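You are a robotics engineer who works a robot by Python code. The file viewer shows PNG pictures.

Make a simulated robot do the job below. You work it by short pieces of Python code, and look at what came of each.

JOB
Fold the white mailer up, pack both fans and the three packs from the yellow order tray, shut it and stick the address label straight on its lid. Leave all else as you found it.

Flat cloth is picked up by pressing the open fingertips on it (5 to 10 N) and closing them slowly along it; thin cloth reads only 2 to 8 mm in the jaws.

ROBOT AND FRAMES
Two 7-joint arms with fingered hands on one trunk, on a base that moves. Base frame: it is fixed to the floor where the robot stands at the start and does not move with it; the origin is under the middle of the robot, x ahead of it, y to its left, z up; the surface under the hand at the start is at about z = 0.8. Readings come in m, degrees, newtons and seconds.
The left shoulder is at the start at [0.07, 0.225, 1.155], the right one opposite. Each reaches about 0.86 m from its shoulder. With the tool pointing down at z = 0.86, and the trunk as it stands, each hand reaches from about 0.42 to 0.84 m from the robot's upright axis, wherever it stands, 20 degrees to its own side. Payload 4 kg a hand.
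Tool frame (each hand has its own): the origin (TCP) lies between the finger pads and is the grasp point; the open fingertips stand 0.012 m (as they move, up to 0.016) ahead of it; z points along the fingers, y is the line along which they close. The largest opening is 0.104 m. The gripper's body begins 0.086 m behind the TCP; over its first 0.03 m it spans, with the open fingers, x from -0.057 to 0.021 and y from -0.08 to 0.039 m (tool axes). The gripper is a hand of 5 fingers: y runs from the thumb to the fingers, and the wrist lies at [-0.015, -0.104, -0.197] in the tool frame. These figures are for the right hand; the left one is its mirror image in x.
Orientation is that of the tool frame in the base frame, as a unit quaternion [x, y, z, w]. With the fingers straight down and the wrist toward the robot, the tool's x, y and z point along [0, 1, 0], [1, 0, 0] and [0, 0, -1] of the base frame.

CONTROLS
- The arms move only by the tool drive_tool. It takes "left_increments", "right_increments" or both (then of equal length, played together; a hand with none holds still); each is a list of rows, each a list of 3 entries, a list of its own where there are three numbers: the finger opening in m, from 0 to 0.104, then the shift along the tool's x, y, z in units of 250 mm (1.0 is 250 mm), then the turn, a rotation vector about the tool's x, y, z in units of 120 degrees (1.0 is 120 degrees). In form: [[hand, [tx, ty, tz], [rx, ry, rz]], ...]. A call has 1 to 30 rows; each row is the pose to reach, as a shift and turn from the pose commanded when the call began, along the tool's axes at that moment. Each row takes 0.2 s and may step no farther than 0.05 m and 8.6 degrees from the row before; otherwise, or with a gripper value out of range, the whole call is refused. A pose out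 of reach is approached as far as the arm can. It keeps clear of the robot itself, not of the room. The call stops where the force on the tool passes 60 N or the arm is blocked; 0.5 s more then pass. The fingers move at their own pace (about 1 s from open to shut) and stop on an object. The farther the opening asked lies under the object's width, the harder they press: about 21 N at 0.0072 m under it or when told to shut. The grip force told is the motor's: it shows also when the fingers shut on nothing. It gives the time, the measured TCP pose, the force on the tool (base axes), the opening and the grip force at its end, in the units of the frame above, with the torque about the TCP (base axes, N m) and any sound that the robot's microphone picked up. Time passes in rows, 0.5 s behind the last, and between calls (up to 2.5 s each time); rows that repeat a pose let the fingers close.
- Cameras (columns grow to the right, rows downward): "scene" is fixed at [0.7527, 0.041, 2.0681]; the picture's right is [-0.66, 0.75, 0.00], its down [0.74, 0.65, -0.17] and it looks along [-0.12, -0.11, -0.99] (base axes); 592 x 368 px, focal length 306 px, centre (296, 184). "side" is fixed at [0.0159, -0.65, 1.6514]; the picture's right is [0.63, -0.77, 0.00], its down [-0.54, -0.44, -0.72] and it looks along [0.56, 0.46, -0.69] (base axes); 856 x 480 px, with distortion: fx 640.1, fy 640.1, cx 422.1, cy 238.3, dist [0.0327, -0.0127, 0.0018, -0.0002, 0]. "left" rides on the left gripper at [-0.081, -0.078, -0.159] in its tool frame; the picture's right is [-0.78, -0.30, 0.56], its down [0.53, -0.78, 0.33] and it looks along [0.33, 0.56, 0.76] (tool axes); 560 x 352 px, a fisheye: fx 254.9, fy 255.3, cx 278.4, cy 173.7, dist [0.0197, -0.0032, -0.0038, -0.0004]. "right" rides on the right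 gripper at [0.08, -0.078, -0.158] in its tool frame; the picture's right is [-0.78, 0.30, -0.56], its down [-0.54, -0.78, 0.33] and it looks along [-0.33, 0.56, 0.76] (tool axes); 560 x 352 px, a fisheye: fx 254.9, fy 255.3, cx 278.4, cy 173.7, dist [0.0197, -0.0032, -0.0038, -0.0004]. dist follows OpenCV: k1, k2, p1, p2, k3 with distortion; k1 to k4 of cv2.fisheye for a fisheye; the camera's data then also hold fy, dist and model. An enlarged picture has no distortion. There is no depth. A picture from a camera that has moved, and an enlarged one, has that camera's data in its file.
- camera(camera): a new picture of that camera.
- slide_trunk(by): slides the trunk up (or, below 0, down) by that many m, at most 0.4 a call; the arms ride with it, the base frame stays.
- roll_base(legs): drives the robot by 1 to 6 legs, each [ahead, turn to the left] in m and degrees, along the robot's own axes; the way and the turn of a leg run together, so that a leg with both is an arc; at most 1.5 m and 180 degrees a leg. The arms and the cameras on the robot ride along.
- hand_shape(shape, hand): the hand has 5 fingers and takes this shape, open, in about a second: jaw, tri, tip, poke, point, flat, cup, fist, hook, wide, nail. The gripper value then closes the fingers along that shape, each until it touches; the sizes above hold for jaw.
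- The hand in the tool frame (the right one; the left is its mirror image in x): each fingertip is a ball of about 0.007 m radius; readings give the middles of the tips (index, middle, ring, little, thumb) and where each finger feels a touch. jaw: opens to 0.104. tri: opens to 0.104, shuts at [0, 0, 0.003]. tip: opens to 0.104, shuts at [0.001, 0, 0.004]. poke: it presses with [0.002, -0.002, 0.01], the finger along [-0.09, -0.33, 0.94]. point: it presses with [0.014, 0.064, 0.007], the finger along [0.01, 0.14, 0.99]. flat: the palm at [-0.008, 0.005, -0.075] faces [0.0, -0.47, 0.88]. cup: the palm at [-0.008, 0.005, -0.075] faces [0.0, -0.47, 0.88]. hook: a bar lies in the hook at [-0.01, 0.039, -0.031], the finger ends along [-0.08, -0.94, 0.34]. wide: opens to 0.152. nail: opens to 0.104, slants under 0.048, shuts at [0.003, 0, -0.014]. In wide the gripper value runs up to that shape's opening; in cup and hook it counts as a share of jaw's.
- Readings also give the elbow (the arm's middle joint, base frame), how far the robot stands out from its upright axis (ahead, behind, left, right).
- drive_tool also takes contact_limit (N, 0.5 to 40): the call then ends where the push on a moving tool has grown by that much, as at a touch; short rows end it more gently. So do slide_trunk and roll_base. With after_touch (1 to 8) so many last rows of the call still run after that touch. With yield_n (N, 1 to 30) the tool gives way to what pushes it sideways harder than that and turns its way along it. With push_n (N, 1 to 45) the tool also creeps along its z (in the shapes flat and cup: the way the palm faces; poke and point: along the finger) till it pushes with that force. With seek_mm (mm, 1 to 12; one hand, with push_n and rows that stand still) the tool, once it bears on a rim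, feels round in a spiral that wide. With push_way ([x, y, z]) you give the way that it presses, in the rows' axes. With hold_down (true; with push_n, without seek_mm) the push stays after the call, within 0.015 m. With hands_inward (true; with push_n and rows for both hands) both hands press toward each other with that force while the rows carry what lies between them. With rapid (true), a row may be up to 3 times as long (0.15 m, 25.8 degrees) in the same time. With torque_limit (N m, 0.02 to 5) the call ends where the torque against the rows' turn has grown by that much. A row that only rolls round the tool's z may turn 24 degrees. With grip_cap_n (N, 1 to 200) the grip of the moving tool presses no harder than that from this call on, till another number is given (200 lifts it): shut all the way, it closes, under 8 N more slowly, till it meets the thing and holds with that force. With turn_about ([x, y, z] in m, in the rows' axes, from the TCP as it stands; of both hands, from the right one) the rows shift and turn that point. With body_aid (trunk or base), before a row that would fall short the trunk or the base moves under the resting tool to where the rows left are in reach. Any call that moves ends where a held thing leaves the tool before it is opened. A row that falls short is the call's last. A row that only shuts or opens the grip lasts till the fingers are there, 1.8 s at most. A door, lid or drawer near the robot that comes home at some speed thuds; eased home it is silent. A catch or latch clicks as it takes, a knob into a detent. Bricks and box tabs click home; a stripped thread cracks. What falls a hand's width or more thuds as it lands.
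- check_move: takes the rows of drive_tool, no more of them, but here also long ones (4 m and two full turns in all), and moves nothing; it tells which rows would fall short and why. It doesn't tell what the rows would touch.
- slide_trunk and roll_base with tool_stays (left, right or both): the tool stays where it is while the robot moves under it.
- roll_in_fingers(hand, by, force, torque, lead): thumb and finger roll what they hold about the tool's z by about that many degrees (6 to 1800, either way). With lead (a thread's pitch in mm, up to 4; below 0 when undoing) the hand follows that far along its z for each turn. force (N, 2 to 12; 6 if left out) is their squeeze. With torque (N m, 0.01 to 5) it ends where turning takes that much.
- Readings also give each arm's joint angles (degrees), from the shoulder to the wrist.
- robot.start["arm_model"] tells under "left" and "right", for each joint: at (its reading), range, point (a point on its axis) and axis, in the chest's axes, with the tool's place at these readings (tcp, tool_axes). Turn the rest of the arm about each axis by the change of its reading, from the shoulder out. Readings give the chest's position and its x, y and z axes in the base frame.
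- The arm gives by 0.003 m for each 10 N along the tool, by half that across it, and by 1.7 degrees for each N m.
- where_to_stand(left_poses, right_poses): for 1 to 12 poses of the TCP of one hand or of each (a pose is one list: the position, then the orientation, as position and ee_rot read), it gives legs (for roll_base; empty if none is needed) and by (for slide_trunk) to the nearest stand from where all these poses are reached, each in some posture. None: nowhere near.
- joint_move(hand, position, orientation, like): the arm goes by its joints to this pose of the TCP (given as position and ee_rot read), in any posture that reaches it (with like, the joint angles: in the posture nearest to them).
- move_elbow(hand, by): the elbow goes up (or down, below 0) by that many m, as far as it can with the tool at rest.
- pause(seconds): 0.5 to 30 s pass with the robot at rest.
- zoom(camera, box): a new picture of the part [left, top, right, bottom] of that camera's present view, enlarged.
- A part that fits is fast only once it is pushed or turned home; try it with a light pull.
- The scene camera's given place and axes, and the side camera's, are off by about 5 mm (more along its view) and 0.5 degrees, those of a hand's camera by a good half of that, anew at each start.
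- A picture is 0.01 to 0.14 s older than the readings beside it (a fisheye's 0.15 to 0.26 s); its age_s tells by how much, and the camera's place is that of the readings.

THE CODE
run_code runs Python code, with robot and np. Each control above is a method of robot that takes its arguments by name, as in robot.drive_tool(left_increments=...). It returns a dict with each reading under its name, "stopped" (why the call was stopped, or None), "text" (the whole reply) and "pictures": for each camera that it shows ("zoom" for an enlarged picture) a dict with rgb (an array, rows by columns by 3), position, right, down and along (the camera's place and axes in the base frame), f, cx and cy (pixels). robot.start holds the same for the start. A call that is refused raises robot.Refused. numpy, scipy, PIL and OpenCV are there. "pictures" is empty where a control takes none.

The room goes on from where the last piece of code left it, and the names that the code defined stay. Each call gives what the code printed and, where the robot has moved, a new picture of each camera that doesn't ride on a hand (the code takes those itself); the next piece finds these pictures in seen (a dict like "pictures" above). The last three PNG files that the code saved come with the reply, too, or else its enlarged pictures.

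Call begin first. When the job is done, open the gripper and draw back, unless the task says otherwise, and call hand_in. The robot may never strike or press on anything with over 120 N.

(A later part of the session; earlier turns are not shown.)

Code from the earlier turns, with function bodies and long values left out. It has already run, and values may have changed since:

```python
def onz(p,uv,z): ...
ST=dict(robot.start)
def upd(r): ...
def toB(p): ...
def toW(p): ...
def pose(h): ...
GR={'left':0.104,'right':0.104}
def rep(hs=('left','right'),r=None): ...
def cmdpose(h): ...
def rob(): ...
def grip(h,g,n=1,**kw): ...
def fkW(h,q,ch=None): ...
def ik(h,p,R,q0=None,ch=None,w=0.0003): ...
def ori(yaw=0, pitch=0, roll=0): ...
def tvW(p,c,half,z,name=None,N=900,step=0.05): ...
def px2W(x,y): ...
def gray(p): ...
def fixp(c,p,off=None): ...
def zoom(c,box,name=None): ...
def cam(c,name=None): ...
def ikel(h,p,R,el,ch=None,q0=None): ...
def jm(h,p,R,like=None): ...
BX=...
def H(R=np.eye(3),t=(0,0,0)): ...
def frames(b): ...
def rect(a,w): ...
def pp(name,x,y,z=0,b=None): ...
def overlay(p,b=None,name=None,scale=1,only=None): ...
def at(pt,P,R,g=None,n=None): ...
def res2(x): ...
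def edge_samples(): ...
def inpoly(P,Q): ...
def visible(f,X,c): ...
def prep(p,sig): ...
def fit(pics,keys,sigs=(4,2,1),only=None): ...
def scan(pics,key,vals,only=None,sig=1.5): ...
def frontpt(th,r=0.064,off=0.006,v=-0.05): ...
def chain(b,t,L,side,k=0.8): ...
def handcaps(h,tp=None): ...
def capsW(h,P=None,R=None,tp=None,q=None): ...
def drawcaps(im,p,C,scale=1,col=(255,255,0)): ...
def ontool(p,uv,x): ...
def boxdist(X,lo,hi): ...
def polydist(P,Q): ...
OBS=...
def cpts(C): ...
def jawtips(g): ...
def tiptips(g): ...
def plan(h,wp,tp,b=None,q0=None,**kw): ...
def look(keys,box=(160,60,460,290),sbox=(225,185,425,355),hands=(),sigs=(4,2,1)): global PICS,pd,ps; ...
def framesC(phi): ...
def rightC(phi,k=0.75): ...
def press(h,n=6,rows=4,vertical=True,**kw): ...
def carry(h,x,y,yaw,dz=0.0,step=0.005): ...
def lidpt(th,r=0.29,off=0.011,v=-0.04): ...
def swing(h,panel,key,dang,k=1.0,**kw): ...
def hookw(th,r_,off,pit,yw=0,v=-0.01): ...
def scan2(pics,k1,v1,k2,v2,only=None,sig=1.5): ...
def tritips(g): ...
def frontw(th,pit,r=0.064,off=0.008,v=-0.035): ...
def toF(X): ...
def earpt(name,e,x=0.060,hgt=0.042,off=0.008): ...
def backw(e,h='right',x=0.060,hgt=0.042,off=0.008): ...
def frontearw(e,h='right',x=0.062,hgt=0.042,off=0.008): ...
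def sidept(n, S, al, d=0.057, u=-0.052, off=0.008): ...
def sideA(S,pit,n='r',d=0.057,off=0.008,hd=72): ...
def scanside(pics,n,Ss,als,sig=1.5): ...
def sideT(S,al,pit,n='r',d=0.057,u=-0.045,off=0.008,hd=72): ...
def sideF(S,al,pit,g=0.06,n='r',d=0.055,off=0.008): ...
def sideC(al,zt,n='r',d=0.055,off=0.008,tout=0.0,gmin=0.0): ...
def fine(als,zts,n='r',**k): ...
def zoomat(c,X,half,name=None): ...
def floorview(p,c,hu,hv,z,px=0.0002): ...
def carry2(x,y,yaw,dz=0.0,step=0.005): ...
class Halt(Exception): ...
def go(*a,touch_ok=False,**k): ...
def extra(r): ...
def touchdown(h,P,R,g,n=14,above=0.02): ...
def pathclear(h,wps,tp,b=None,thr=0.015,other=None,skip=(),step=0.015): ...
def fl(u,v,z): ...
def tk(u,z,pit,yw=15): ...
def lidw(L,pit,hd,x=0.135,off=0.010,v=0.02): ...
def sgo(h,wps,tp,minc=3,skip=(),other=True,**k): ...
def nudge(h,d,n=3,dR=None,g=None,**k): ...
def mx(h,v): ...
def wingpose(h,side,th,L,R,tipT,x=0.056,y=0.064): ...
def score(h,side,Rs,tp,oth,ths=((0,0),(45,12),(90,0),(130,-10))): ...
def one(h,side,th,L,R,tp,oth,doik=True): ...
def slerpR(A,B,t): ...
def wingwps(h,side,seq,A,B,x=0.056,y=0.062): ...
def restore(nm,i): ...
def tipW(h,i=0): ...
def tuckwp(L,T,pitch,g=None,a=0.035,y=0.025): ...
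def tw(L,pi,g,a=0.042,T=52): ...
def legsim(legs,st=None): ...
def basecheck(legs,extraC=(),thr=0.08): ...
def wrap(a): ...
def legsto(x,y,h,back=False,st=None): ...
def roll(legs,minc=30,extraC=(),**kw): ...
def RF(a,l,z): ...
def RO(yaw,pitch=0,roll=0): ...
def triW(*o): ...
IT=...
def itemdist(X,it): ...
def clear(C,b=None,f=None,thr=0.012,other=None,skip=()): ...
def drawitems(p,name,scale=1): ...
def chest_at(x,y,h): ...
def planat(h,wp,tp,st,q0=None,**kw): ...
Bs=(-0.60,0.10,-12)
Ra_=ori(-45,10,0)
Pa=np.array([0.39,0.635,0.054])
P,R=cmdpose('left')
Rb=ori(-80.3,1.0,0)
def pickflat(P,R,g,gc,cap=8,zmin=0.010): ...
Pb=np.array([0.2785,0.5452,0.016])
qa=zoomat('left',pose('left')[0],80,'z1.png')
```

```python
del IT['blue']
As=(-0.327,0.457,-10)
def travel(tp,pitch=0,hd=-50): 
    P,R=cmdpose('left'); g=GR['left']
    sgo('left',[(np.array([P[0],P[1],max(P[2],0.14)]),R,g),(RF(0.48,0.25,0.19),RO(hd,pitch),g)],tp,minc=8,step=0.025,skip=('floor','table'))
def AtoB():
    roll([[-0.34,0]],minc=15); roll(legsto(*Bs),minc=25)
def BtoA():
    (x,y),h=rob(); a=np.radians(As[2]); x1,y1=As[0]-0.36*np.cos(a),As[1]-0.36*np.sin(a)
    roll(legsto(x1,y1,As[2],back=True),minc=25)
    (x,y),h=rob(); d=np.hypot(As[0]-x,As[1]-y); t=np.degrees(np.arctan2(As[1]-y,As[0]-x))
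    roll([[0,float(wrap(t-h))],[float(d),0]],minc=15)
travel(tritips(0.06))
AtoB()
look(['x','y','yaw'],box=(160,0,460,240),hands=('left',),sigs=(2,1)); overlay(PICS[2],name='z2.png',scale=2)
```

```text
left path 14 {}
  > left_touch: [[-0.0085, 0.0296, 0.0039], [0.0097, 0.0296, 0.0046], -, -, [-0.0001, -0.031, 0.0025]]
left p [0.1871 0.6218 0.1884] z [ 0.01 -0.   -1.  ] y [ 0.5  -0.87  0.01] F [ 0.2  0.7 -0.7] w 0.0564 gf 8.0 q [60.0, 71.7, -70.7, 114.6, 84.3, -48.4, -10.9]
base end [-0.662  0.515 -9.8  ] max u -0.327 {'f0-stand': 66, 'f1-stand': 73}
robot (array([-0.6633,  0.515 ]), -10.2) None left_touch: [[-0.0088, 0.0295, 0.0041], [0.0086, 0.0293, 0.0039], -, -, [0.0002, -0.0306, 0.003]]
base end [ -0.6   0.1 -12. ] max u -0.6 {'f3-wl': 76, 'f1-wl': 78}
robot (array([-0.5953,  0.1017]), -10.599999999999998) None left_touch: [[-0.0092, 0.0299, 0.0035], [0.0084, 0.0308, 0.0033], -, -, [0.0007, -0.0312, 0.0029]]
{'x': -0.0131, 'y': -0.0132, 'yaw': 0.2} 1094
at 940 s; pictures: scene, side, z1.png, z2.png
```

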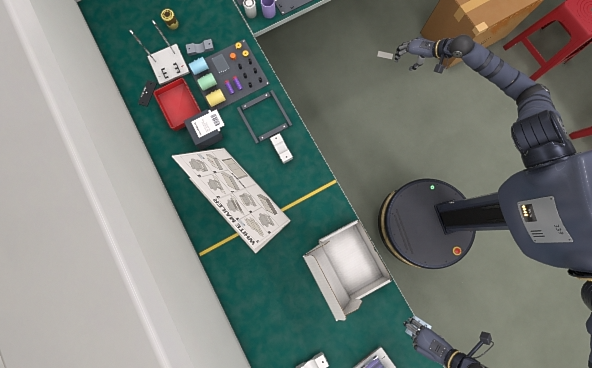

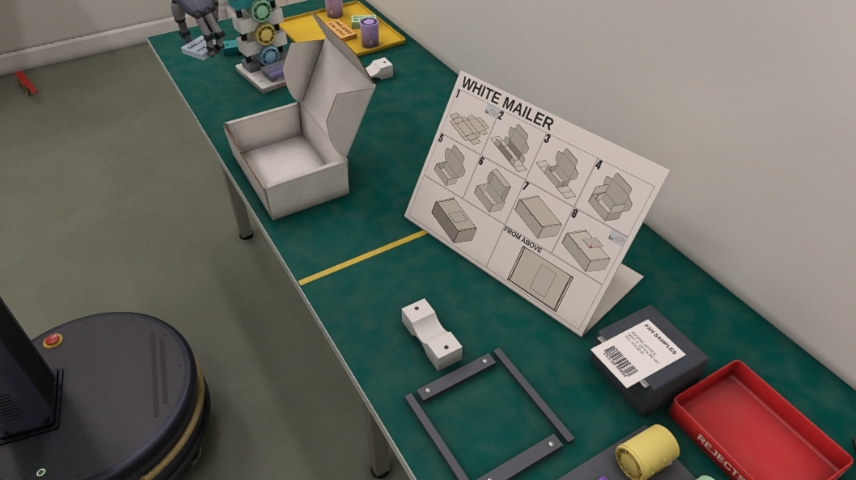

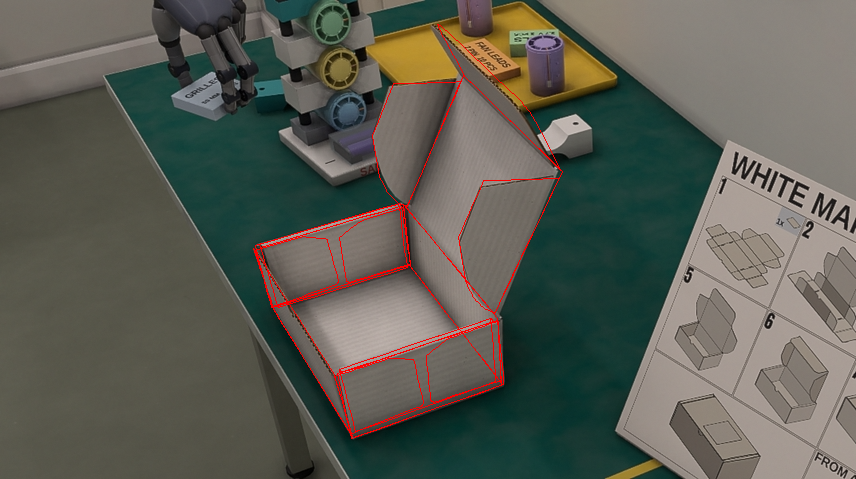

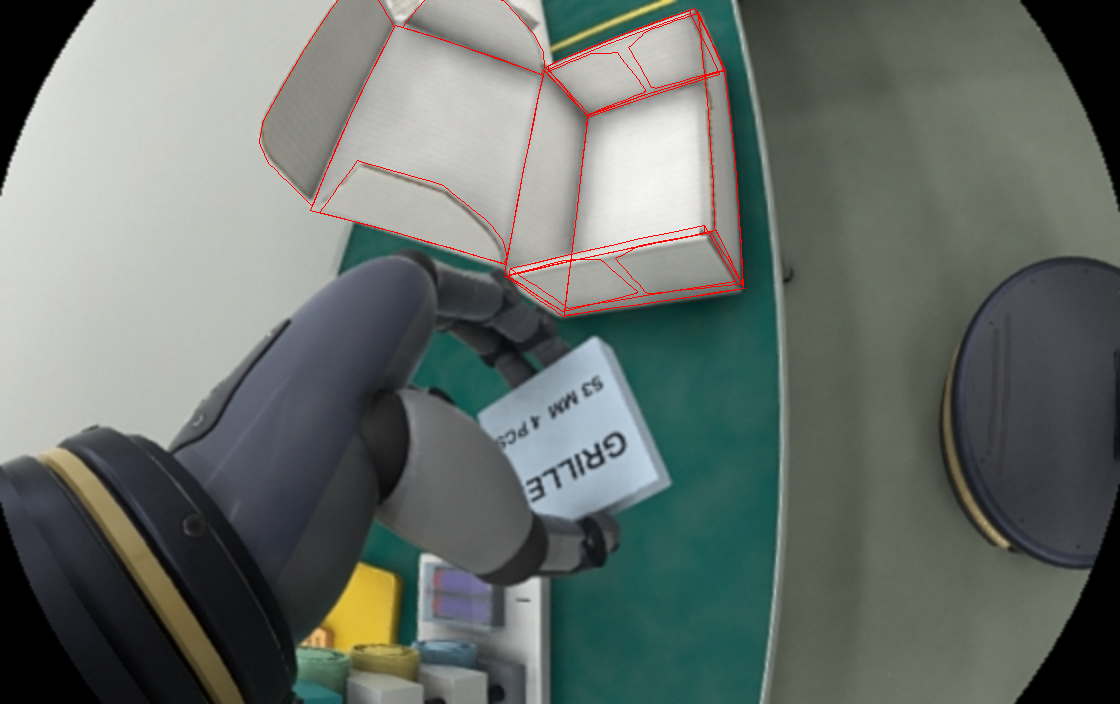

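```python
def place(P,R,g_open,tp,ztouch):
    g=GR['left']
    sgo('left',[(np.array([-0.075,0.10,0.17]),slerpR(cmdpose('left')[1],R,0.7),g),(np.array([P[0],P[1],ztouch+0.115]),R,g),(np.array([P[0],P[1],ztouch+0.06]),R,g)],tp,minc=3,step=0.02,skip=('floor','table'))
    go(left=[(np.array([P[0],P[1],ztouch+0.008]),R,g)],step=0.008,contact_limit=2.5,quiet=True)
    r=go(left=[(np.array([P[0],P[1],ztouch-0.005]),R,g)],step=0.002,contact_limit=2.0,touch_ok=True)
    cam('left','z1.png')
    if abs(pose('left')[0][2]-ztouch)>0.005: raise Halt('height')
    r=grip('left',g_open,3); print(extra(r))
    P2,R2=cmdpose('left'); go(left=[(np.array([P2[0],P2[1],0.135]),R,g_open)],step=0.01)
Pp=fl(-0.037,0.028,0.012)
place(Pp,ori(-90+BX['yaw'],1,0),0.07,tritips(0.06),0.0155)
cam('left','z2.png')
```

```text
left path 22 {}
  > left_touch: [[-0.0079, 0.0305, 0.0041], [0.0088, 0.0305, 0.0033], -, -, [0.0002, -0.0316, 0.0036]]
left p [-0.0506  0.0157  0.0751] z [-0.   -0.02 -1.  ] y [ 0.   -1.    0.02] F [0.2 0.3 0. ] w 0.0562 gf 8.3 q [59.2, 25.5, -77.3, 77.6, 85.4, -50.6, -37.5]
  > left_touch: [[-0.0092, 0.03, 0.0032], [0.009, 0.0302, 0.0031], -, -, [0.0003, -0.031, 0.003]] | stopped in row 7 (left hand): the force on the tool changed by as much as was asked; the commanded pose now lies on the row's line, as far along as the tool got
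  STOPPED stopped in row 7 (left hand): the force on the tool changed by as much as was asked; the commanded pose now lies on the row's line, as far along as the tool got
left p [-0.0507  0.0139  0.0158] z [ 0.   -0.02 -1.  ] y [ 0.   -1.    0.02] F [ 0.1 -0.6 -0.5] w 0.0562 gf 8.6 q [54.1, 21.9, -77.1, 69.4, 85.6, -46.8, -44.9]
left_mean force: [0.02, -0.03, 0.15] | right_mean force: [-0.17, -0.15, 0.15]
left p [-0.0502  0.0147  0.136 ] z [ 0.   -0.02 -1.  ] y [ 0.   -1.    0.02] F [-0.1  1.1 -0.3] w 0.0681 gf 0.1 q [63.8, 27.6, -74.9, 84.0, 85.5, -56.0, -31.4]
at 953 s; pictures: scene, side, z1.png, z2.png
```

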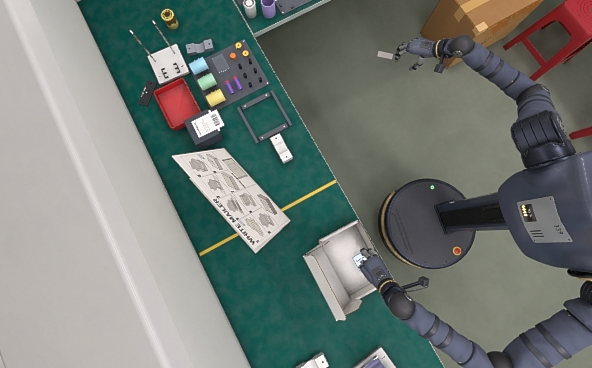

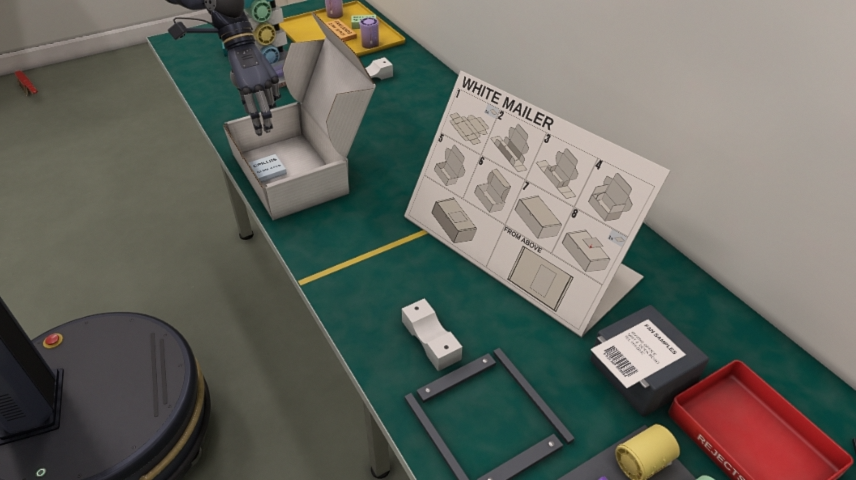

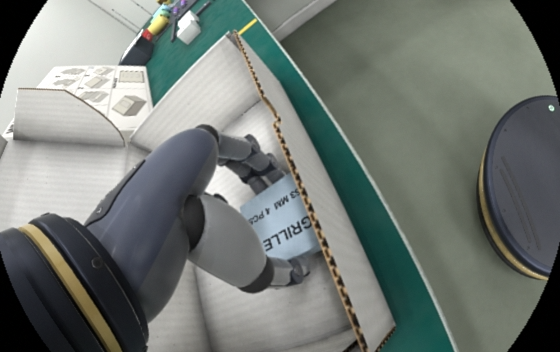

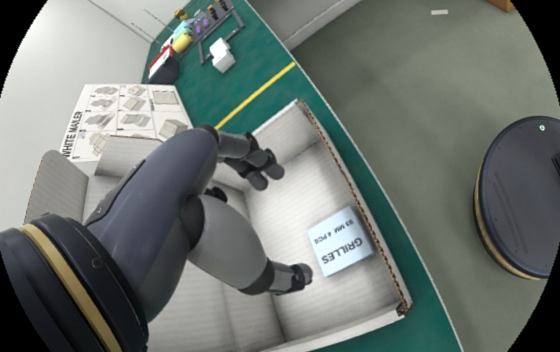

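```python
IT['blueB']=dict(c=list(fl(-0.037,0.028,0)[:2]),yaw=0,s=(0.061,0.060,0.015),z0=0.003)
for k in('fan2','orange','green'): IT[k]['z0']=0.0035
IT['fan2']['s']=(0.05,0.05,0.071); IT['fan1']['s']=(0.05,0.05,0.071); IT['fan1']['z0']=0.0035
IT['orange']['s']=(0.047,0.105,0.018); IT['green']['s']=(0.067,0.042,0.025)
travel(tritips(0.07)); BtoA()
for v in(0.497,0.502,0.507):
    plan('left',(np.array([0.3523+(0.5267-v)*0.049,v,0.016]),ori(2.8,1,0),None),tritips(0.06),thr=0.03,skip=('table',))
Ro=ori(2.8,1,0); Po=np.array([0.3535,0.502,0.016])
sgo('left',[(np.array([0.28,0.60,0.17]),ori(-30,0),0.07),(np.array([0.35,0.53,0.13]),Ro,0.065),(Po+[0,0,0.045],Ro,0.062)],tritips(0.065),minc=8)
qa=zoomat('left',Po,80); drawitems(qa,'z1.png',2)
```

```text
left path 18 {}
left p [-0.0786  0.2568  0.1882] z [-0.01 -0.   -1.  ] y [ 0.49 -0.87 -0.  ] F [ 0.6 -0.4 -0.5] w 0.0682 gf 0.0 q [57.2, 71.0, -67.3, 114.9, 83.4, -50.0, -9.8]
base end [ -0.682   0.52  -10.   ] max u -0.595 {'f3-wl': 69, 'f1-wl': 71, 'f3-stand': 72, 'palm-stand': 72, 'f2-wl': 73}
robot (array([-0.6793,  0.5247]), -10.399999999999999) None 
base end [ -0.327   0.457 -10.878] max u -0.327 {'f0-stand': 54, 'f1-stand': 60}
robot (array([-0.3262,  0.4553]), -10.399999999999999) None 
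left [0.354 0.497 0.016] q [ 49.  24. -67.  70.  19. -61.  67.]  {'fore-stand': -3, 'th-orange': 5, 'f0-orange': 7, 'f1-orange': 7, 'f1-green': 8, 'cuff-stand': 11, 'f2-orange': 21, 'f2-green': 21, 'f0-green': 26}
left [0.354 0.502 0.016] q [ 49.  25. -67.  70.  19. -61.  66.]  {'fore-stand': 0, 'f1-green': 3, 'th-orange': 5, 'f0-orange': 7, 'f1-orange': 7, 'cuff-stand': 12, 'f2-green': 20, 'f2-orange': 21, 'f0-green': 22}
left [0.353 0.507 0.016] q [ 49.  26. -67.  71.  20. -61.  66.]  {'f1-green': -1, 'fore-stand': 3, 'th-orange': 5, 'f0-orange': 7, 'f1-orange': 7, 'cuff-stand': 13, 'f0-green': 18, 'f2-green': 20, 'f2-orange': 21}
left path 19 {'fore-stand': (8, 18)}
left p [0.3496 0.5018 0.0627] z [ 0.01  0.   -1.  ] y [1.   0.04 0.01] F [0.2 0.5 0.4] w 0.0608 gf 0.1 q [54.0, 28.1, -70.0, 77.0, 24.7, -66.3, 67.2]
px [310. 229.]
at 971 s; pictures: scene, side, z1.png
```

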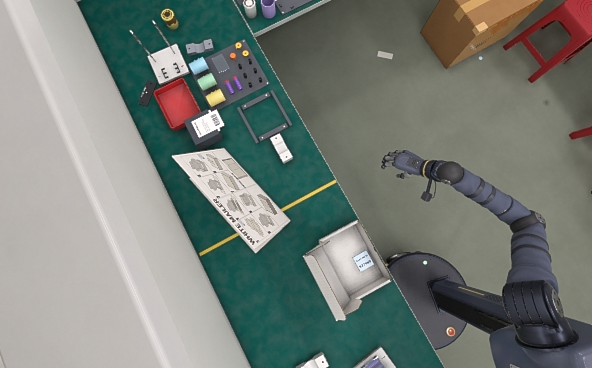

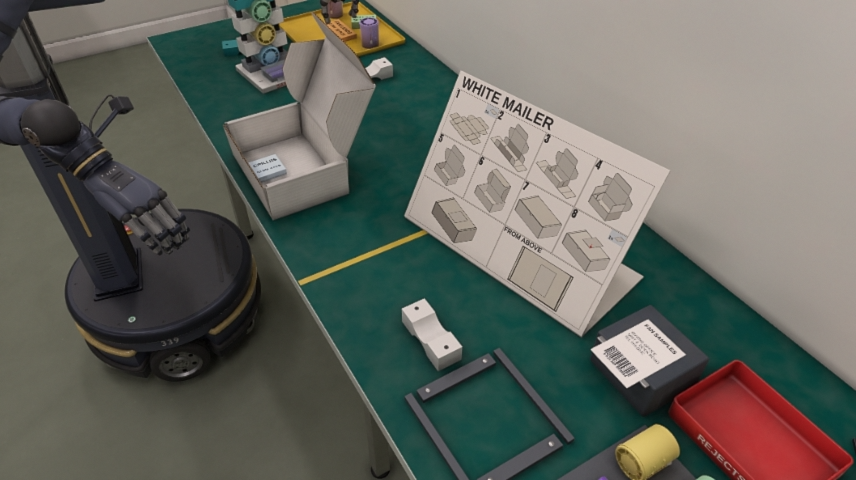

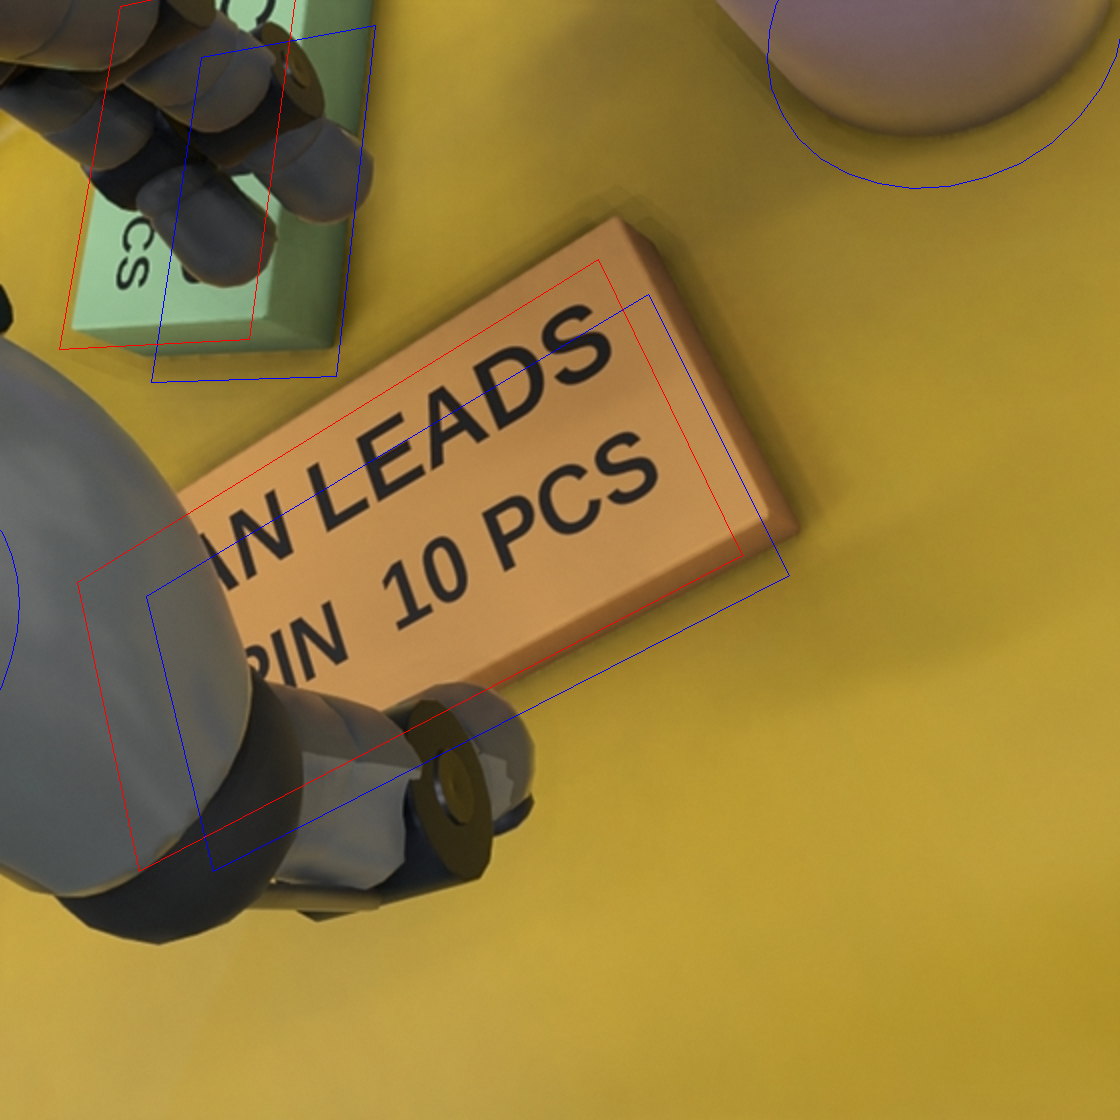

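```python
OBS['stand']=((0.05,0.385,0),(0.19,0.475,0.228)); OBS['standbase']=((0.02,0.32,0),(0.19,0.50,0.05))
def onW(p,uv,z): return toW(onz(p,uv,0.8+z))[:2]
for z in(0.019,0.0215): print(z,[onW(qa,(u/2,v/2),z).round(4) for u,v in[(615,216),(768,517),(180,492),(420,690)]])
print('bottom',onW(qa,(400,264),0.0035).round(4))
print('green',[onW(qa,(u/2,v/2),0.0285).round(4) for u,v in[(268,316),(73,329)]],onW(qa,(166,174),0.0035).round(4))
print(ST['left_elbow'],toW(ST['left_elbow']).round(3), clear(capsW('left'),thr=0.05))
```

```text
0.019 [array([0.3846, 0.4712]), array([0.3352, 0.4686]), array([0.3799, 0.5577]), array([0.3339, 0.5247])]
0.0215 [array([0.3832, 0.4705]), array([0.3345, 0.468 ]), array([0.3786, 0.5559]), array([0.3332, 0.5234])]
bottom [0.3366 0.469 ]
green [array([0.3947, 0.5271]), array([0.4131, 0.5658])] [0.398  0.5307]
[1.0123, 0.9611, 1.1018] [0.051 0.754 0.302] {'fore-stand': 26, 'f1-green': 30, 'cuff-stand': 31, 'f0-orange': 32, 'f1-orange': 32, 'th-orange': 34, 'f0-green': 40, 'f0-fan2': 41}
at 971 s; pictures: none, as the robot has not moved
```

```python
IT['orange']['c']=[0.356,0.5225]; IT['green']['c']=[0.435,0.532]
Po=np.array([0.357,0.497,0.016])
go(left=[(Po+[0,0,0.03],Ro,0.063)],step=0.01)
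Pc=pickflat(Po,Ro,0.063,0.03)
qa=zoomat('left',pose('left')[0],80,'z1.png')
```

```text
left p [0.3579 0.4982 0.0455] z [ 0.02  0.   -1.  ] y [1.   0.05 0.02] F [ 0.5 -0.4  0.2] w 0.0619 gf 0.0 q [54.1, 26.1, -71.5, 72.6, 23.7, -63.4, 68.5]
  > left_touch: [-, -, -, -, [-0.0045, -0.0452, 0.0103]] | stopped in row 7 (left hand): the force on the tool changed by as much as was asked; the commanded pose now lies on the row's line, as far along as the tool got
  STOPPED stopped in row 7 (left hand): the force on the tool changed by as much as was asked; the commanded pose now lies on the row's line, as far along as the tool got
left p [0.3583 0.4967 0.0166] z [ 0.01  0.   -1.  ] y [1.   0.05 0.01] F [1.  0.5 1.7] w 0.0626 gf 0.1 q [52.2, 24.0, -71.7, 67.7, 22.4, -59.6, 67.9]
left_mean force: [-0.13, -0.11, 0.23] | left_touch: [[-0.009, 0.0234, 0.0035], [0.0093, 0.0239, 0.0041], -, -, [0.0001, -0.0247, 0.0034]] | right_mean force: [-0.08, -0.06, 0.01]
left p [0.3555 0.498  0.0185] z [ 0.02 -0.   -1.  ] y [1.   0.05 0.02] F [0.1 0.1 0.5] w 0.044 gf 8.7 q [51.9, 24.6, -71.6, 69.0, 21.8, -59.9, 68.6]
  > left_touch: [[-0.009, 0.0238, 0.0037], [0.0091, 0.024, 0.0039], -, -, [-0.0001, -0.0252, 0.0022]]
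left p [0.3592 0.4966 0.0663] z [ 0.02 -0.   -1.  ] y [1.   0.05 0.02] F [ 0.5  0.7 -0.7] w 0.0443 gf 7.9 q [54.6, 27.0, -69.4, 75.4, 24.6, -66.2, 66.5]
weight [0.06, -0.07, -0.24]
px [279. 221.]
at 982 s; pictures: scene, side, z1.png
```

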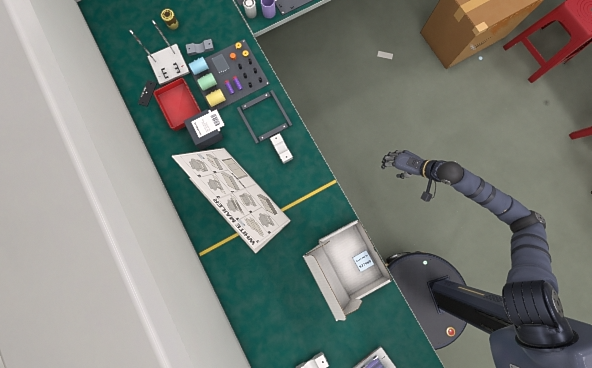

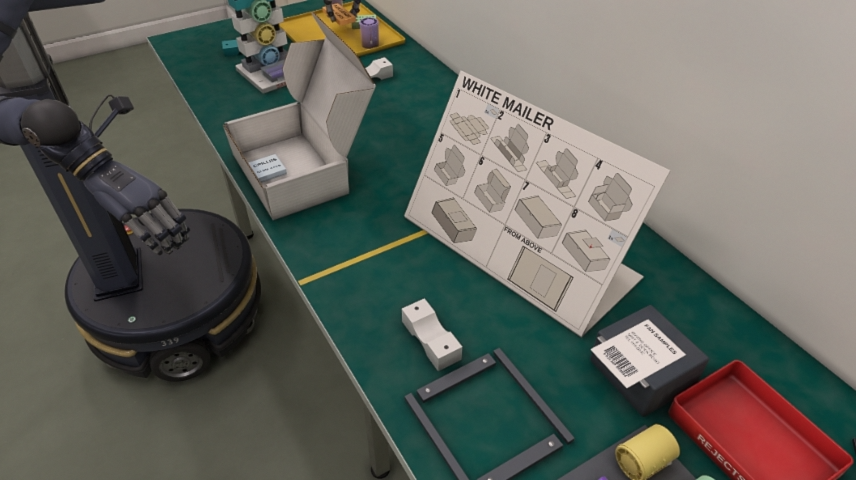

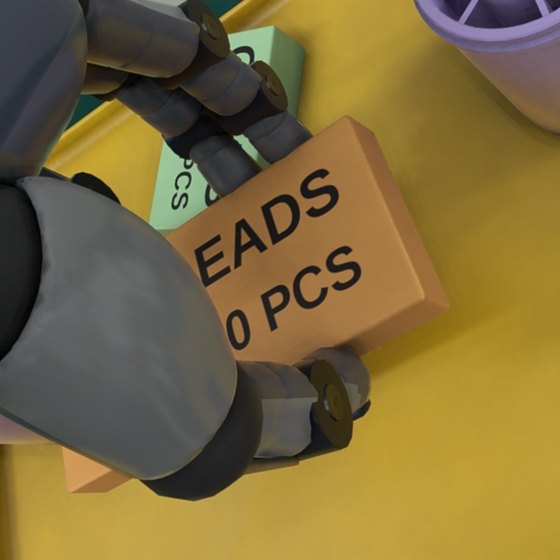

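```python
del IT['orange']
travel(tritips(0.05)); AtoB()
look(['x','y','yaw'],box=(160,0,460,240),hands=('left',),sigs=(2,1))
Pp=fl(-0.0135,-0.050,0.012)
plan('left',(Pp+[0,0,0.003],ori(-90+BX['yaw'],1,0)),tritips(0.056),thr=0.02,skip=('floor','table'))
place(Pp,ori(-90+BX['yaw'],1,0),0.057,tritips(0.05),0.017)
cam('left','z2.png')
```

```text
left path 19 {}
  > left_touch: [[-0.0082, 0.0255, 0.0045], [0.0099, 0.025, 0.0037], -, -, [0.0002, -0.0249, 0.0031]]
left p [0.1927 0.6116 0.1901] z [ 0.  0. -1.] y [ 0.5  -0.87 -0.  ] F [ 0.2  0.5 -1.1] w 0.0442 gf 8.5 q [56.1, 70.6, -65.4, 114.7, 82.7, -51.2, -9.8]
base end [ -0.657   0.52  -10.6  ] max u -0.323 {}
robot (array([-0.6556,  0.5196]), -10.3) None left_touch: [[-0.0087, 0.0237, 0.0044], [0.0085, 0.0238, 0.0043], -, -, [-0.0003, -0.0261, 0.0028]]
base end [ -0.6   0.1 -12. ] max u -0.6 {'f3-wl': 78, 'f1-wl': 80}
robot (array([-0.5989,  0.0996]), -12.099999999999998) None left_touch: [[-0.0095, 0.0244, 0.0044], [0.0089, 0.0244, 0.0036], -, -, [0.0003, -0.025, 0.0032]]
{'x': -0.0136, 'y': -0.0131, 'yaw': 0.2} 1063
left [-0.027 -0.063  0.018] q [ 56.   8. -72.  51.  85. -49. -50.]  {'th-blueB': 2, 'f1-Ir': 3, 'f1-eFr': 9, 'f0-Ir': 11, 'f1-eBr': 12, 'f1-Sr': 12, 'f0-eFr': 17, 'f0-Sr': 20, 'f1-Ar': 20}
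left path 26 {'f1-Ir': (11, 25)}
  > left_touch: [[-0.0087, 0.0231, 0.0034], [0.0089, 0.0233, 0.0043], -, -, [0.0004, -0.0254, 0.0041]]
left p [-0.0281 -0.0626  0.0782] z [-0.   -0.02 -1.  ] y [ 0.   -1.    0.02] F [-0.3 -0.6 -0.5] w 0.0441 gf 8.2 q [59.8, 12.2, -72.2, 60.9, 83.7, -53.5, -41.3]
  > left_touch: [[-0.0078, 0.0238, 0.0042], [0.0092, 0.0239, 0.0045], -, -, [0.0002, -0.0245, 0.0035]] | stopped in row 7 (left hand): the force on the tool changed by as much as was asked; the commanded pose now lies on the row's line, as far along as the tool got
  STOPPED stopped in row 7 (left hand): the force on the tool changed by as much as was asked; the commanded pose now lies on the row's line, as far along as the tool got
left p [-0.0259 -0.0629  0.017 ] z [ 0.01 -0.01 -1.  ] y [ 0.01 -1.    0.02] F [0.1 0.1 1.4] w 0.0449 gf 8.1 q [55.3, 7.8, -71.2, 50.4, 84.0, -49.5, -50.5]
left_mean force: [0.03, 0.0, 0.48] | right_mean force: [-0.09, 0.16, 0.07]
left p [-0.0261 -0.0628  0.1357] z [-0.   -0.02 -1.  ] y [ 0.01 -1.    0.02] F [-0.5 -0.3  0.5] w 0.0572 gf 0.1 q [63.8, 14.1, -70.4, 66.8, 82.8, -58.4, -35.4]
at 1010 s; pictures: scene, side, z1.png, z2.png
```

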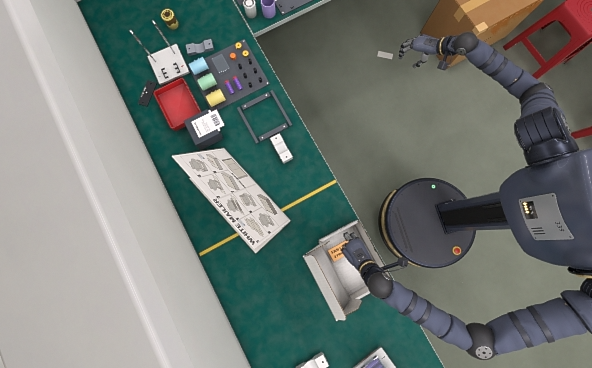

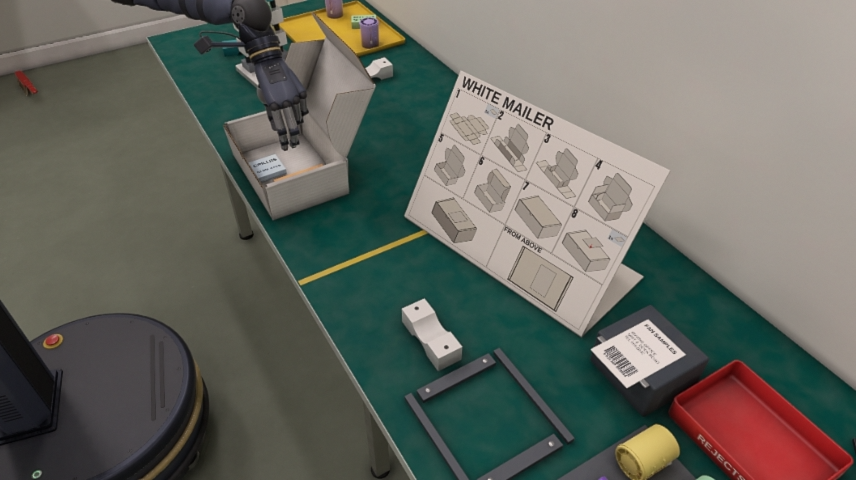

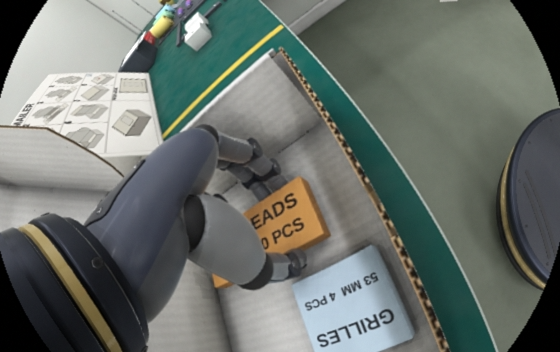

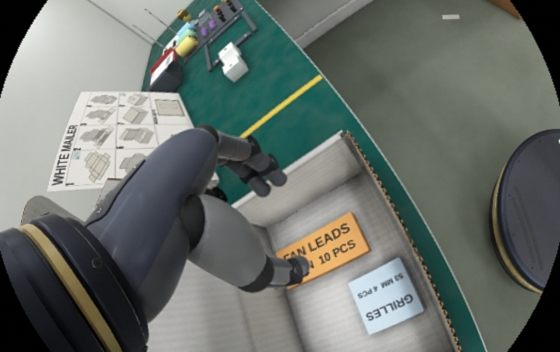

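```python
IT['orangeB']=dict(c=list(fl(0.012,-0.05,0)[:2]),yaw=0,s=(0.105,0.047,0.018),z0=0.003)
travel(tritips(0.06)); BtoA()
Rg=ori(-25.7,1,0); Pg=np.array([0.434,0.533,0.016])
plan('left',(Pg,Rg),tritips(0.085),thr=0.03,skip=('table',))
sgo('left',[(np.array([0.30,0.57,0.16]),ori(-35,0),0.088),(np.array([0.40,0.54,0.12]),Rg,0.088),(Pg+[0,0,0.045],Rg,0.088)],tritips(0.088),minc=8)
qa=zoomat('left',Pg,80); drawitems(qa,'z1.png',2)
```

```text
left path 22 {}
left p [-0.0769  0.2432  0.1898] z [ 0.  0. -1.] y [ 0.46 -0.89  0.  ] F [-0.8 -0.2  0.3] w 0.0572 gf 0.1 q [52.2, 69.9, -61.0, 114.7, 82.4, -52.0, -11.0]
base end [ -0.682   0.52  -10.   ] max u -0.599 {'f3-wl': 74, 'f1-wl': 76, 'f2-wl': 78}
robot (array([-0.6763,  0.5171]), -9.8) None 
base end [-0.327  0.457 -9.8  ] max u -0.327 {}
robot (array([-0.3294,  0.4585]), -9.599999999999998) None 
left [0.434 0.533 0.016] q [ 60.  15. -69.  30.  68. -34.  -5.]  {'f0-green': 8, 'f1-green': 8, 'th-green': 9, 'f2-green': 14, 'f3-green': 26}
left path 22 {}
left p [0.436  0.532  0.0598] z [ 0.01 -0.01 -1.  ] y [ 0.9  -0.43  0.01] F [-0.5 -1.   0.5] w 0.0896 gf 0.0 q [60.3, 20.3, -62.9, 42.5, 58.3, -41.8, 3.0]
px [308. 232.]
at 1027 s; pictures: scene, side, z1.png
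```

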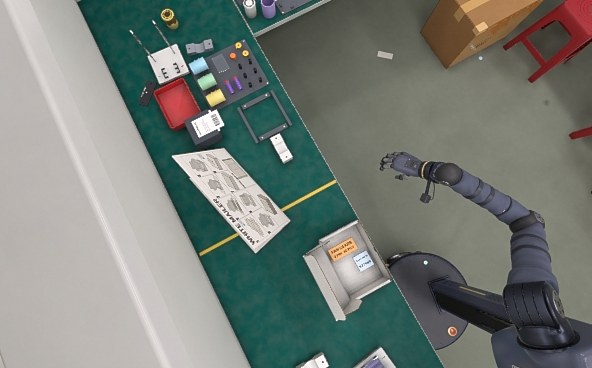

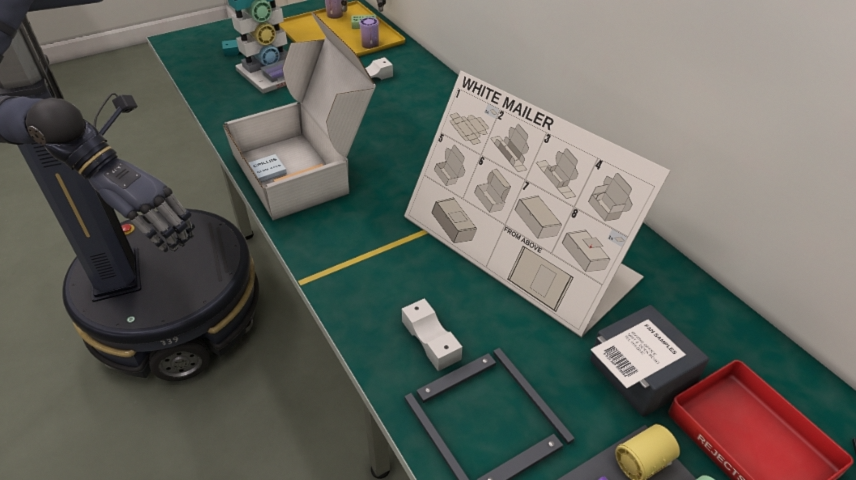

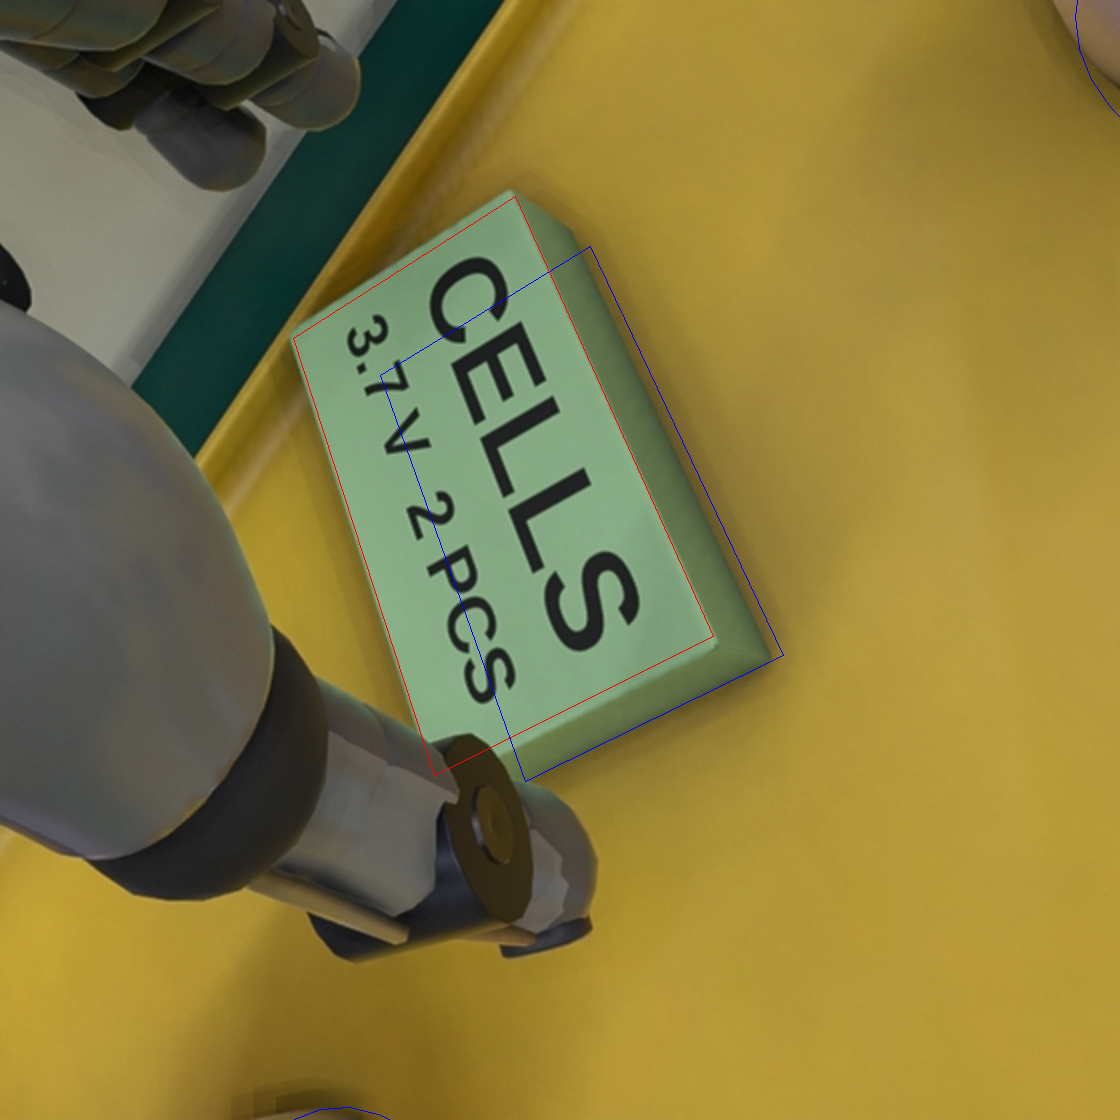

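```python
for z in(0.012,0.016): print(z,[onW(qa,(u/2,v/2),z).round(4) for u,v in[(502,0),(198,458),(300,312)]])
print('foot',[onW(qa,(u/2,v/2),0.004).round(4) for u,v in[(560,10),(230,500)]])
for g in(0.08,):
    print([(np.array([0.434,0.5325,0.021])+Rg@mx('left',t)).round(4) for t in tritips(g)[[0,1,4]]])
```

```text
0.012 [array([0.4927, 0.4735]), array([0.4892, 0.5665]), array([0.4894, 0.536 ])]
0.016 [array([0.4895, 0.4739]), array([0.486, 0.565]), array([0.4863, 0.5352])]
foot [array([0.4876, 0.469 ]), array([0.4845, 0.57  ])]
[array([0.4725, 0.504 , 0.0178]), array([0.4803, 0.5202, 0.0178]), array([0.3917, 0.5529, 0.0182])]
at 1027 s; pictures: none, as the robot has not moved
```

```python
Pg=np.array([0.435,0.532,0.0235])+Rg@np.array([-0.004,-0.002,0])
go(left=[(Pg+[0,0,0.025],Rg,0.081)],step=0.01)
r=go(left=[(Pg,Rg,0.081)],step=0.003,contact_limit=2.5,touch_ok=True)
cam('left','z2.png')
if not r['stopped'] or pose('left')[0][2]<0.028:
    r=grip('left',0.05,3,grip_cap_n=9); print(extra(r)); rep('left'); Pc=pose('left')[0]
    go(left=[(Pc+[-0.002,0,0.008],Rg,0.05),(Pc+[-0.01,0,0.05],Rg,0.05)],step=0.008)
    print('weight',upd(robot.pause(seconds=2))['left_mean force'])
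qa=zoomat('left',pose('left')[0],80,'z1.png')
```

```text
left p [0.4291 0.5293 0.0488] z [ 0.01 -0.01 -1.  ] y [ 0.9  -0.43  0.02] F [-0.7  0.1  0.3] w 0.0817 gf 0.2 q [59.1, 20.2, -63.2, 42.9, 57.2, -40.7, 4.1]
left p [0.4324 0.5295 0.0243] z [ 0.01 -0.01 -1.  ] y [ 0.9  -0.43  0.02] F [-0.2  0.2  0.7] w 0.081 gf 0.1 q [58.4, 16.5, -62.1, 34.9, 59.6, -37.0, -1.7]
left_mean force: [0.06, -0.02, 0.03] | left_touch: [[-0.0097, 0.0354, 0.0043], [0.0088, 0.0348, 0.0038], -, -, [0.0002, -0.0372, 0.0026]] | right_mean force: [0.0, -0.05, -0.36]
left p [0.4325 0.5295 0.0239] z [ 0.01 -0.01 -1.  ] y [ 0.9  -0.43  0.02] F [-0.4  0.   0.1] w 0.0663 gf 9.0 q [58.4, 16.4, -62.1, 34.7, 59.7, -37.0, -1.8]
  > left_touch: [[-0.0086, 0.0346, 0.0042], [0.008, 0.0347, 0.0046], -, -, [-0.0005, -0.0369, 0.0031]]
left p [0.4219 0.5292 0.0731] z [ 0.03 -0.01 -1.  ] y [ 0.9  -0.44  0.03] F [ 0.1  0.4 -1.2] w 0.0668 gf 9.0 q [59.4, 24.2, -64.3, 51.9, 54.0, -43.9, 10.5]
weight [0.2, -0.02, -0.89]
px [282. 219.]
at 1036 s; pictures: scene, side, z2.png, z1.png
```

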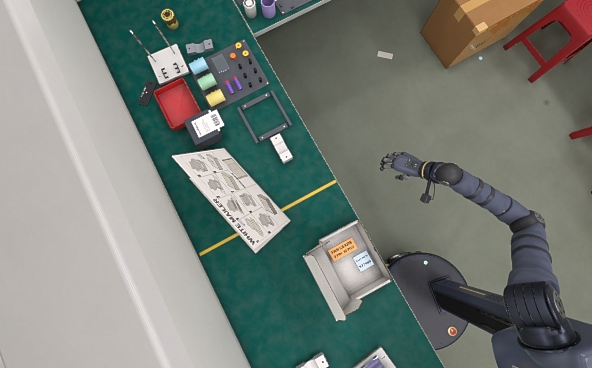

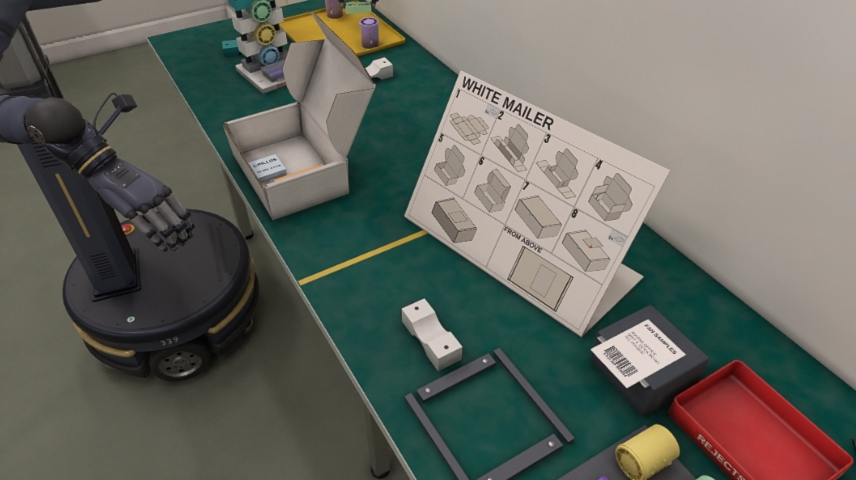

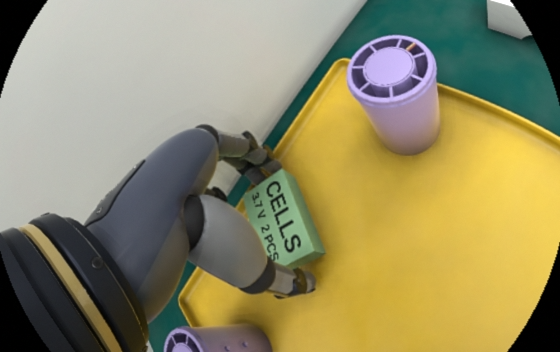

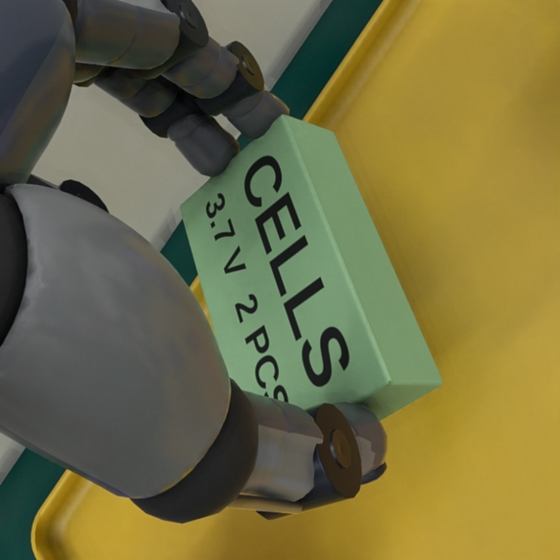

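```python
del IT['green']
travel(tritips(0.07),hd=-35); AtoB()
look(['x','y','yaw'],box=(160,0,460,240),hands=('left',),sigs=(2,1)); drawitems(PICS[2],'z3.png',2)
Pp=fl(0.0,-0.054,0.037)
plan('left',(Pp,ori(BX['yaw'],1,0)),tritips(0.08),thr=0.02,skip=('floor','table'))
place(Pp,ori(BX['yaw'],1,0),0.08,tritips(0.07),0.040)
cam('left','z2.png')
```

```text
left path 23 {}
  > left_touch: [[-0.0079, 0.0352, 0.0041], [0.0074, 0.0352, 0.0049], -, -, [-0.001, -0.0367, 0.0029]]
left p [0.1853 0.6254 0.1902] z [-0.  0. -1.] y [ 0.72 -0.7  -0.  ] F [-0.1 -1.1 -0.3] w 0.0658 gf 9.5 q [49.8, 70.5, -59.7, 119.7, 67.0, -53.0, 14.0]
base end [-0.665  0.515 -9.6  ] max u -0.33 {}
robot (array([-0.6645,  0.517 ]), -10.0) None left_touch: [[-0.0089, 0.0354, 0.0043], [0.008, 0.0352, 0.0062], -, -, [0.0005, -0.0368, 0.0031]]
base end [ -0.6   0.1 -12. ] max u -0.6 {'f1-wl': 64, 'f3-wl': 74, 'f2-wl': 78}
robot (array([-0.6014,  0.0986]), -11.7) None left_touch: [[-0.0086, 0.0342, 0.0039], [0.0081, 0.0343, 0.0063], -, -, [-0.0011, -0.0372, 0.0032]]
{'x': -0.0146, 'y': -0.0135, 'yaw': 0.4} 1068
left [-0.014 -0.067  0.04 ] q [ 52.   1. -75.  64.  13. -76.  79.]  {'f0-orangeB': 9, 'f1-orangeB': 9, 'th-orangeB': 10, 'th-F': 14, 'f1-B': 17, 'f1-L': 17}
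left path 26 {}
  > left_touch: [[-0.0091, 0.0365, 0.0039], [0.0083, 0.0363, 0.0108], -, -, [0.0005, -0.0358, 0.0041]]
left p [-0.0142 -0.0679  0.0991] z [ 0.02  0.   -1.  ] y [1.   0.   0.02] F [ 0.2 -0.3 -1.4] w 0.0654 gf 8.8 q [55.5, 2.4, -71.5, 72.6, 15.4, -83.8, 76.2]
  STOPPED stopped in row 7 (left hand): the force on the tool changed by as much as was asked; the commanded pose now lies on the row's line, as far along as the tool got
Traceback (most recent call last):
  File "code163", line 6, in <module>
    place(Pp,ori(BX['yaw'],1,0),0.08,tritips(0.07),0.040)
    ~~~~~^^^^^^^^^^^^^^^^^^^^^^^^^^^^^^^^^^^^^^^^^^^^^^^^
  File "code155", line 4, in place
    go(left=[(np.array([P[0],P[1],ztouch+0.008]),R,g)],step=0.008,contact_limit=2.5,quiet=True)
    ~~^^^^^^^^^^^^^^^^^^^^^^^^^^^^^^^^^^^^^^^^^^^^^^^^^^^^^^^^^^^^^^^^^^^^^^^^^^^^^^^^^^^^^^^^^
  File "code81", line 6, in go
    if r['stopped'] and not touch_ok: raise Halt(r['stopped'])
                                      ^^^^^^^^^^^^^^^^^^^^^^^^
Halt: stopped in row 7 (left hand): the force on the tool changed by as much as was asked; the commanded pose now lies on the row's line, as far along as the tool got
at 1057 s; pictures: scene, side, z1.png, z3.png
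```

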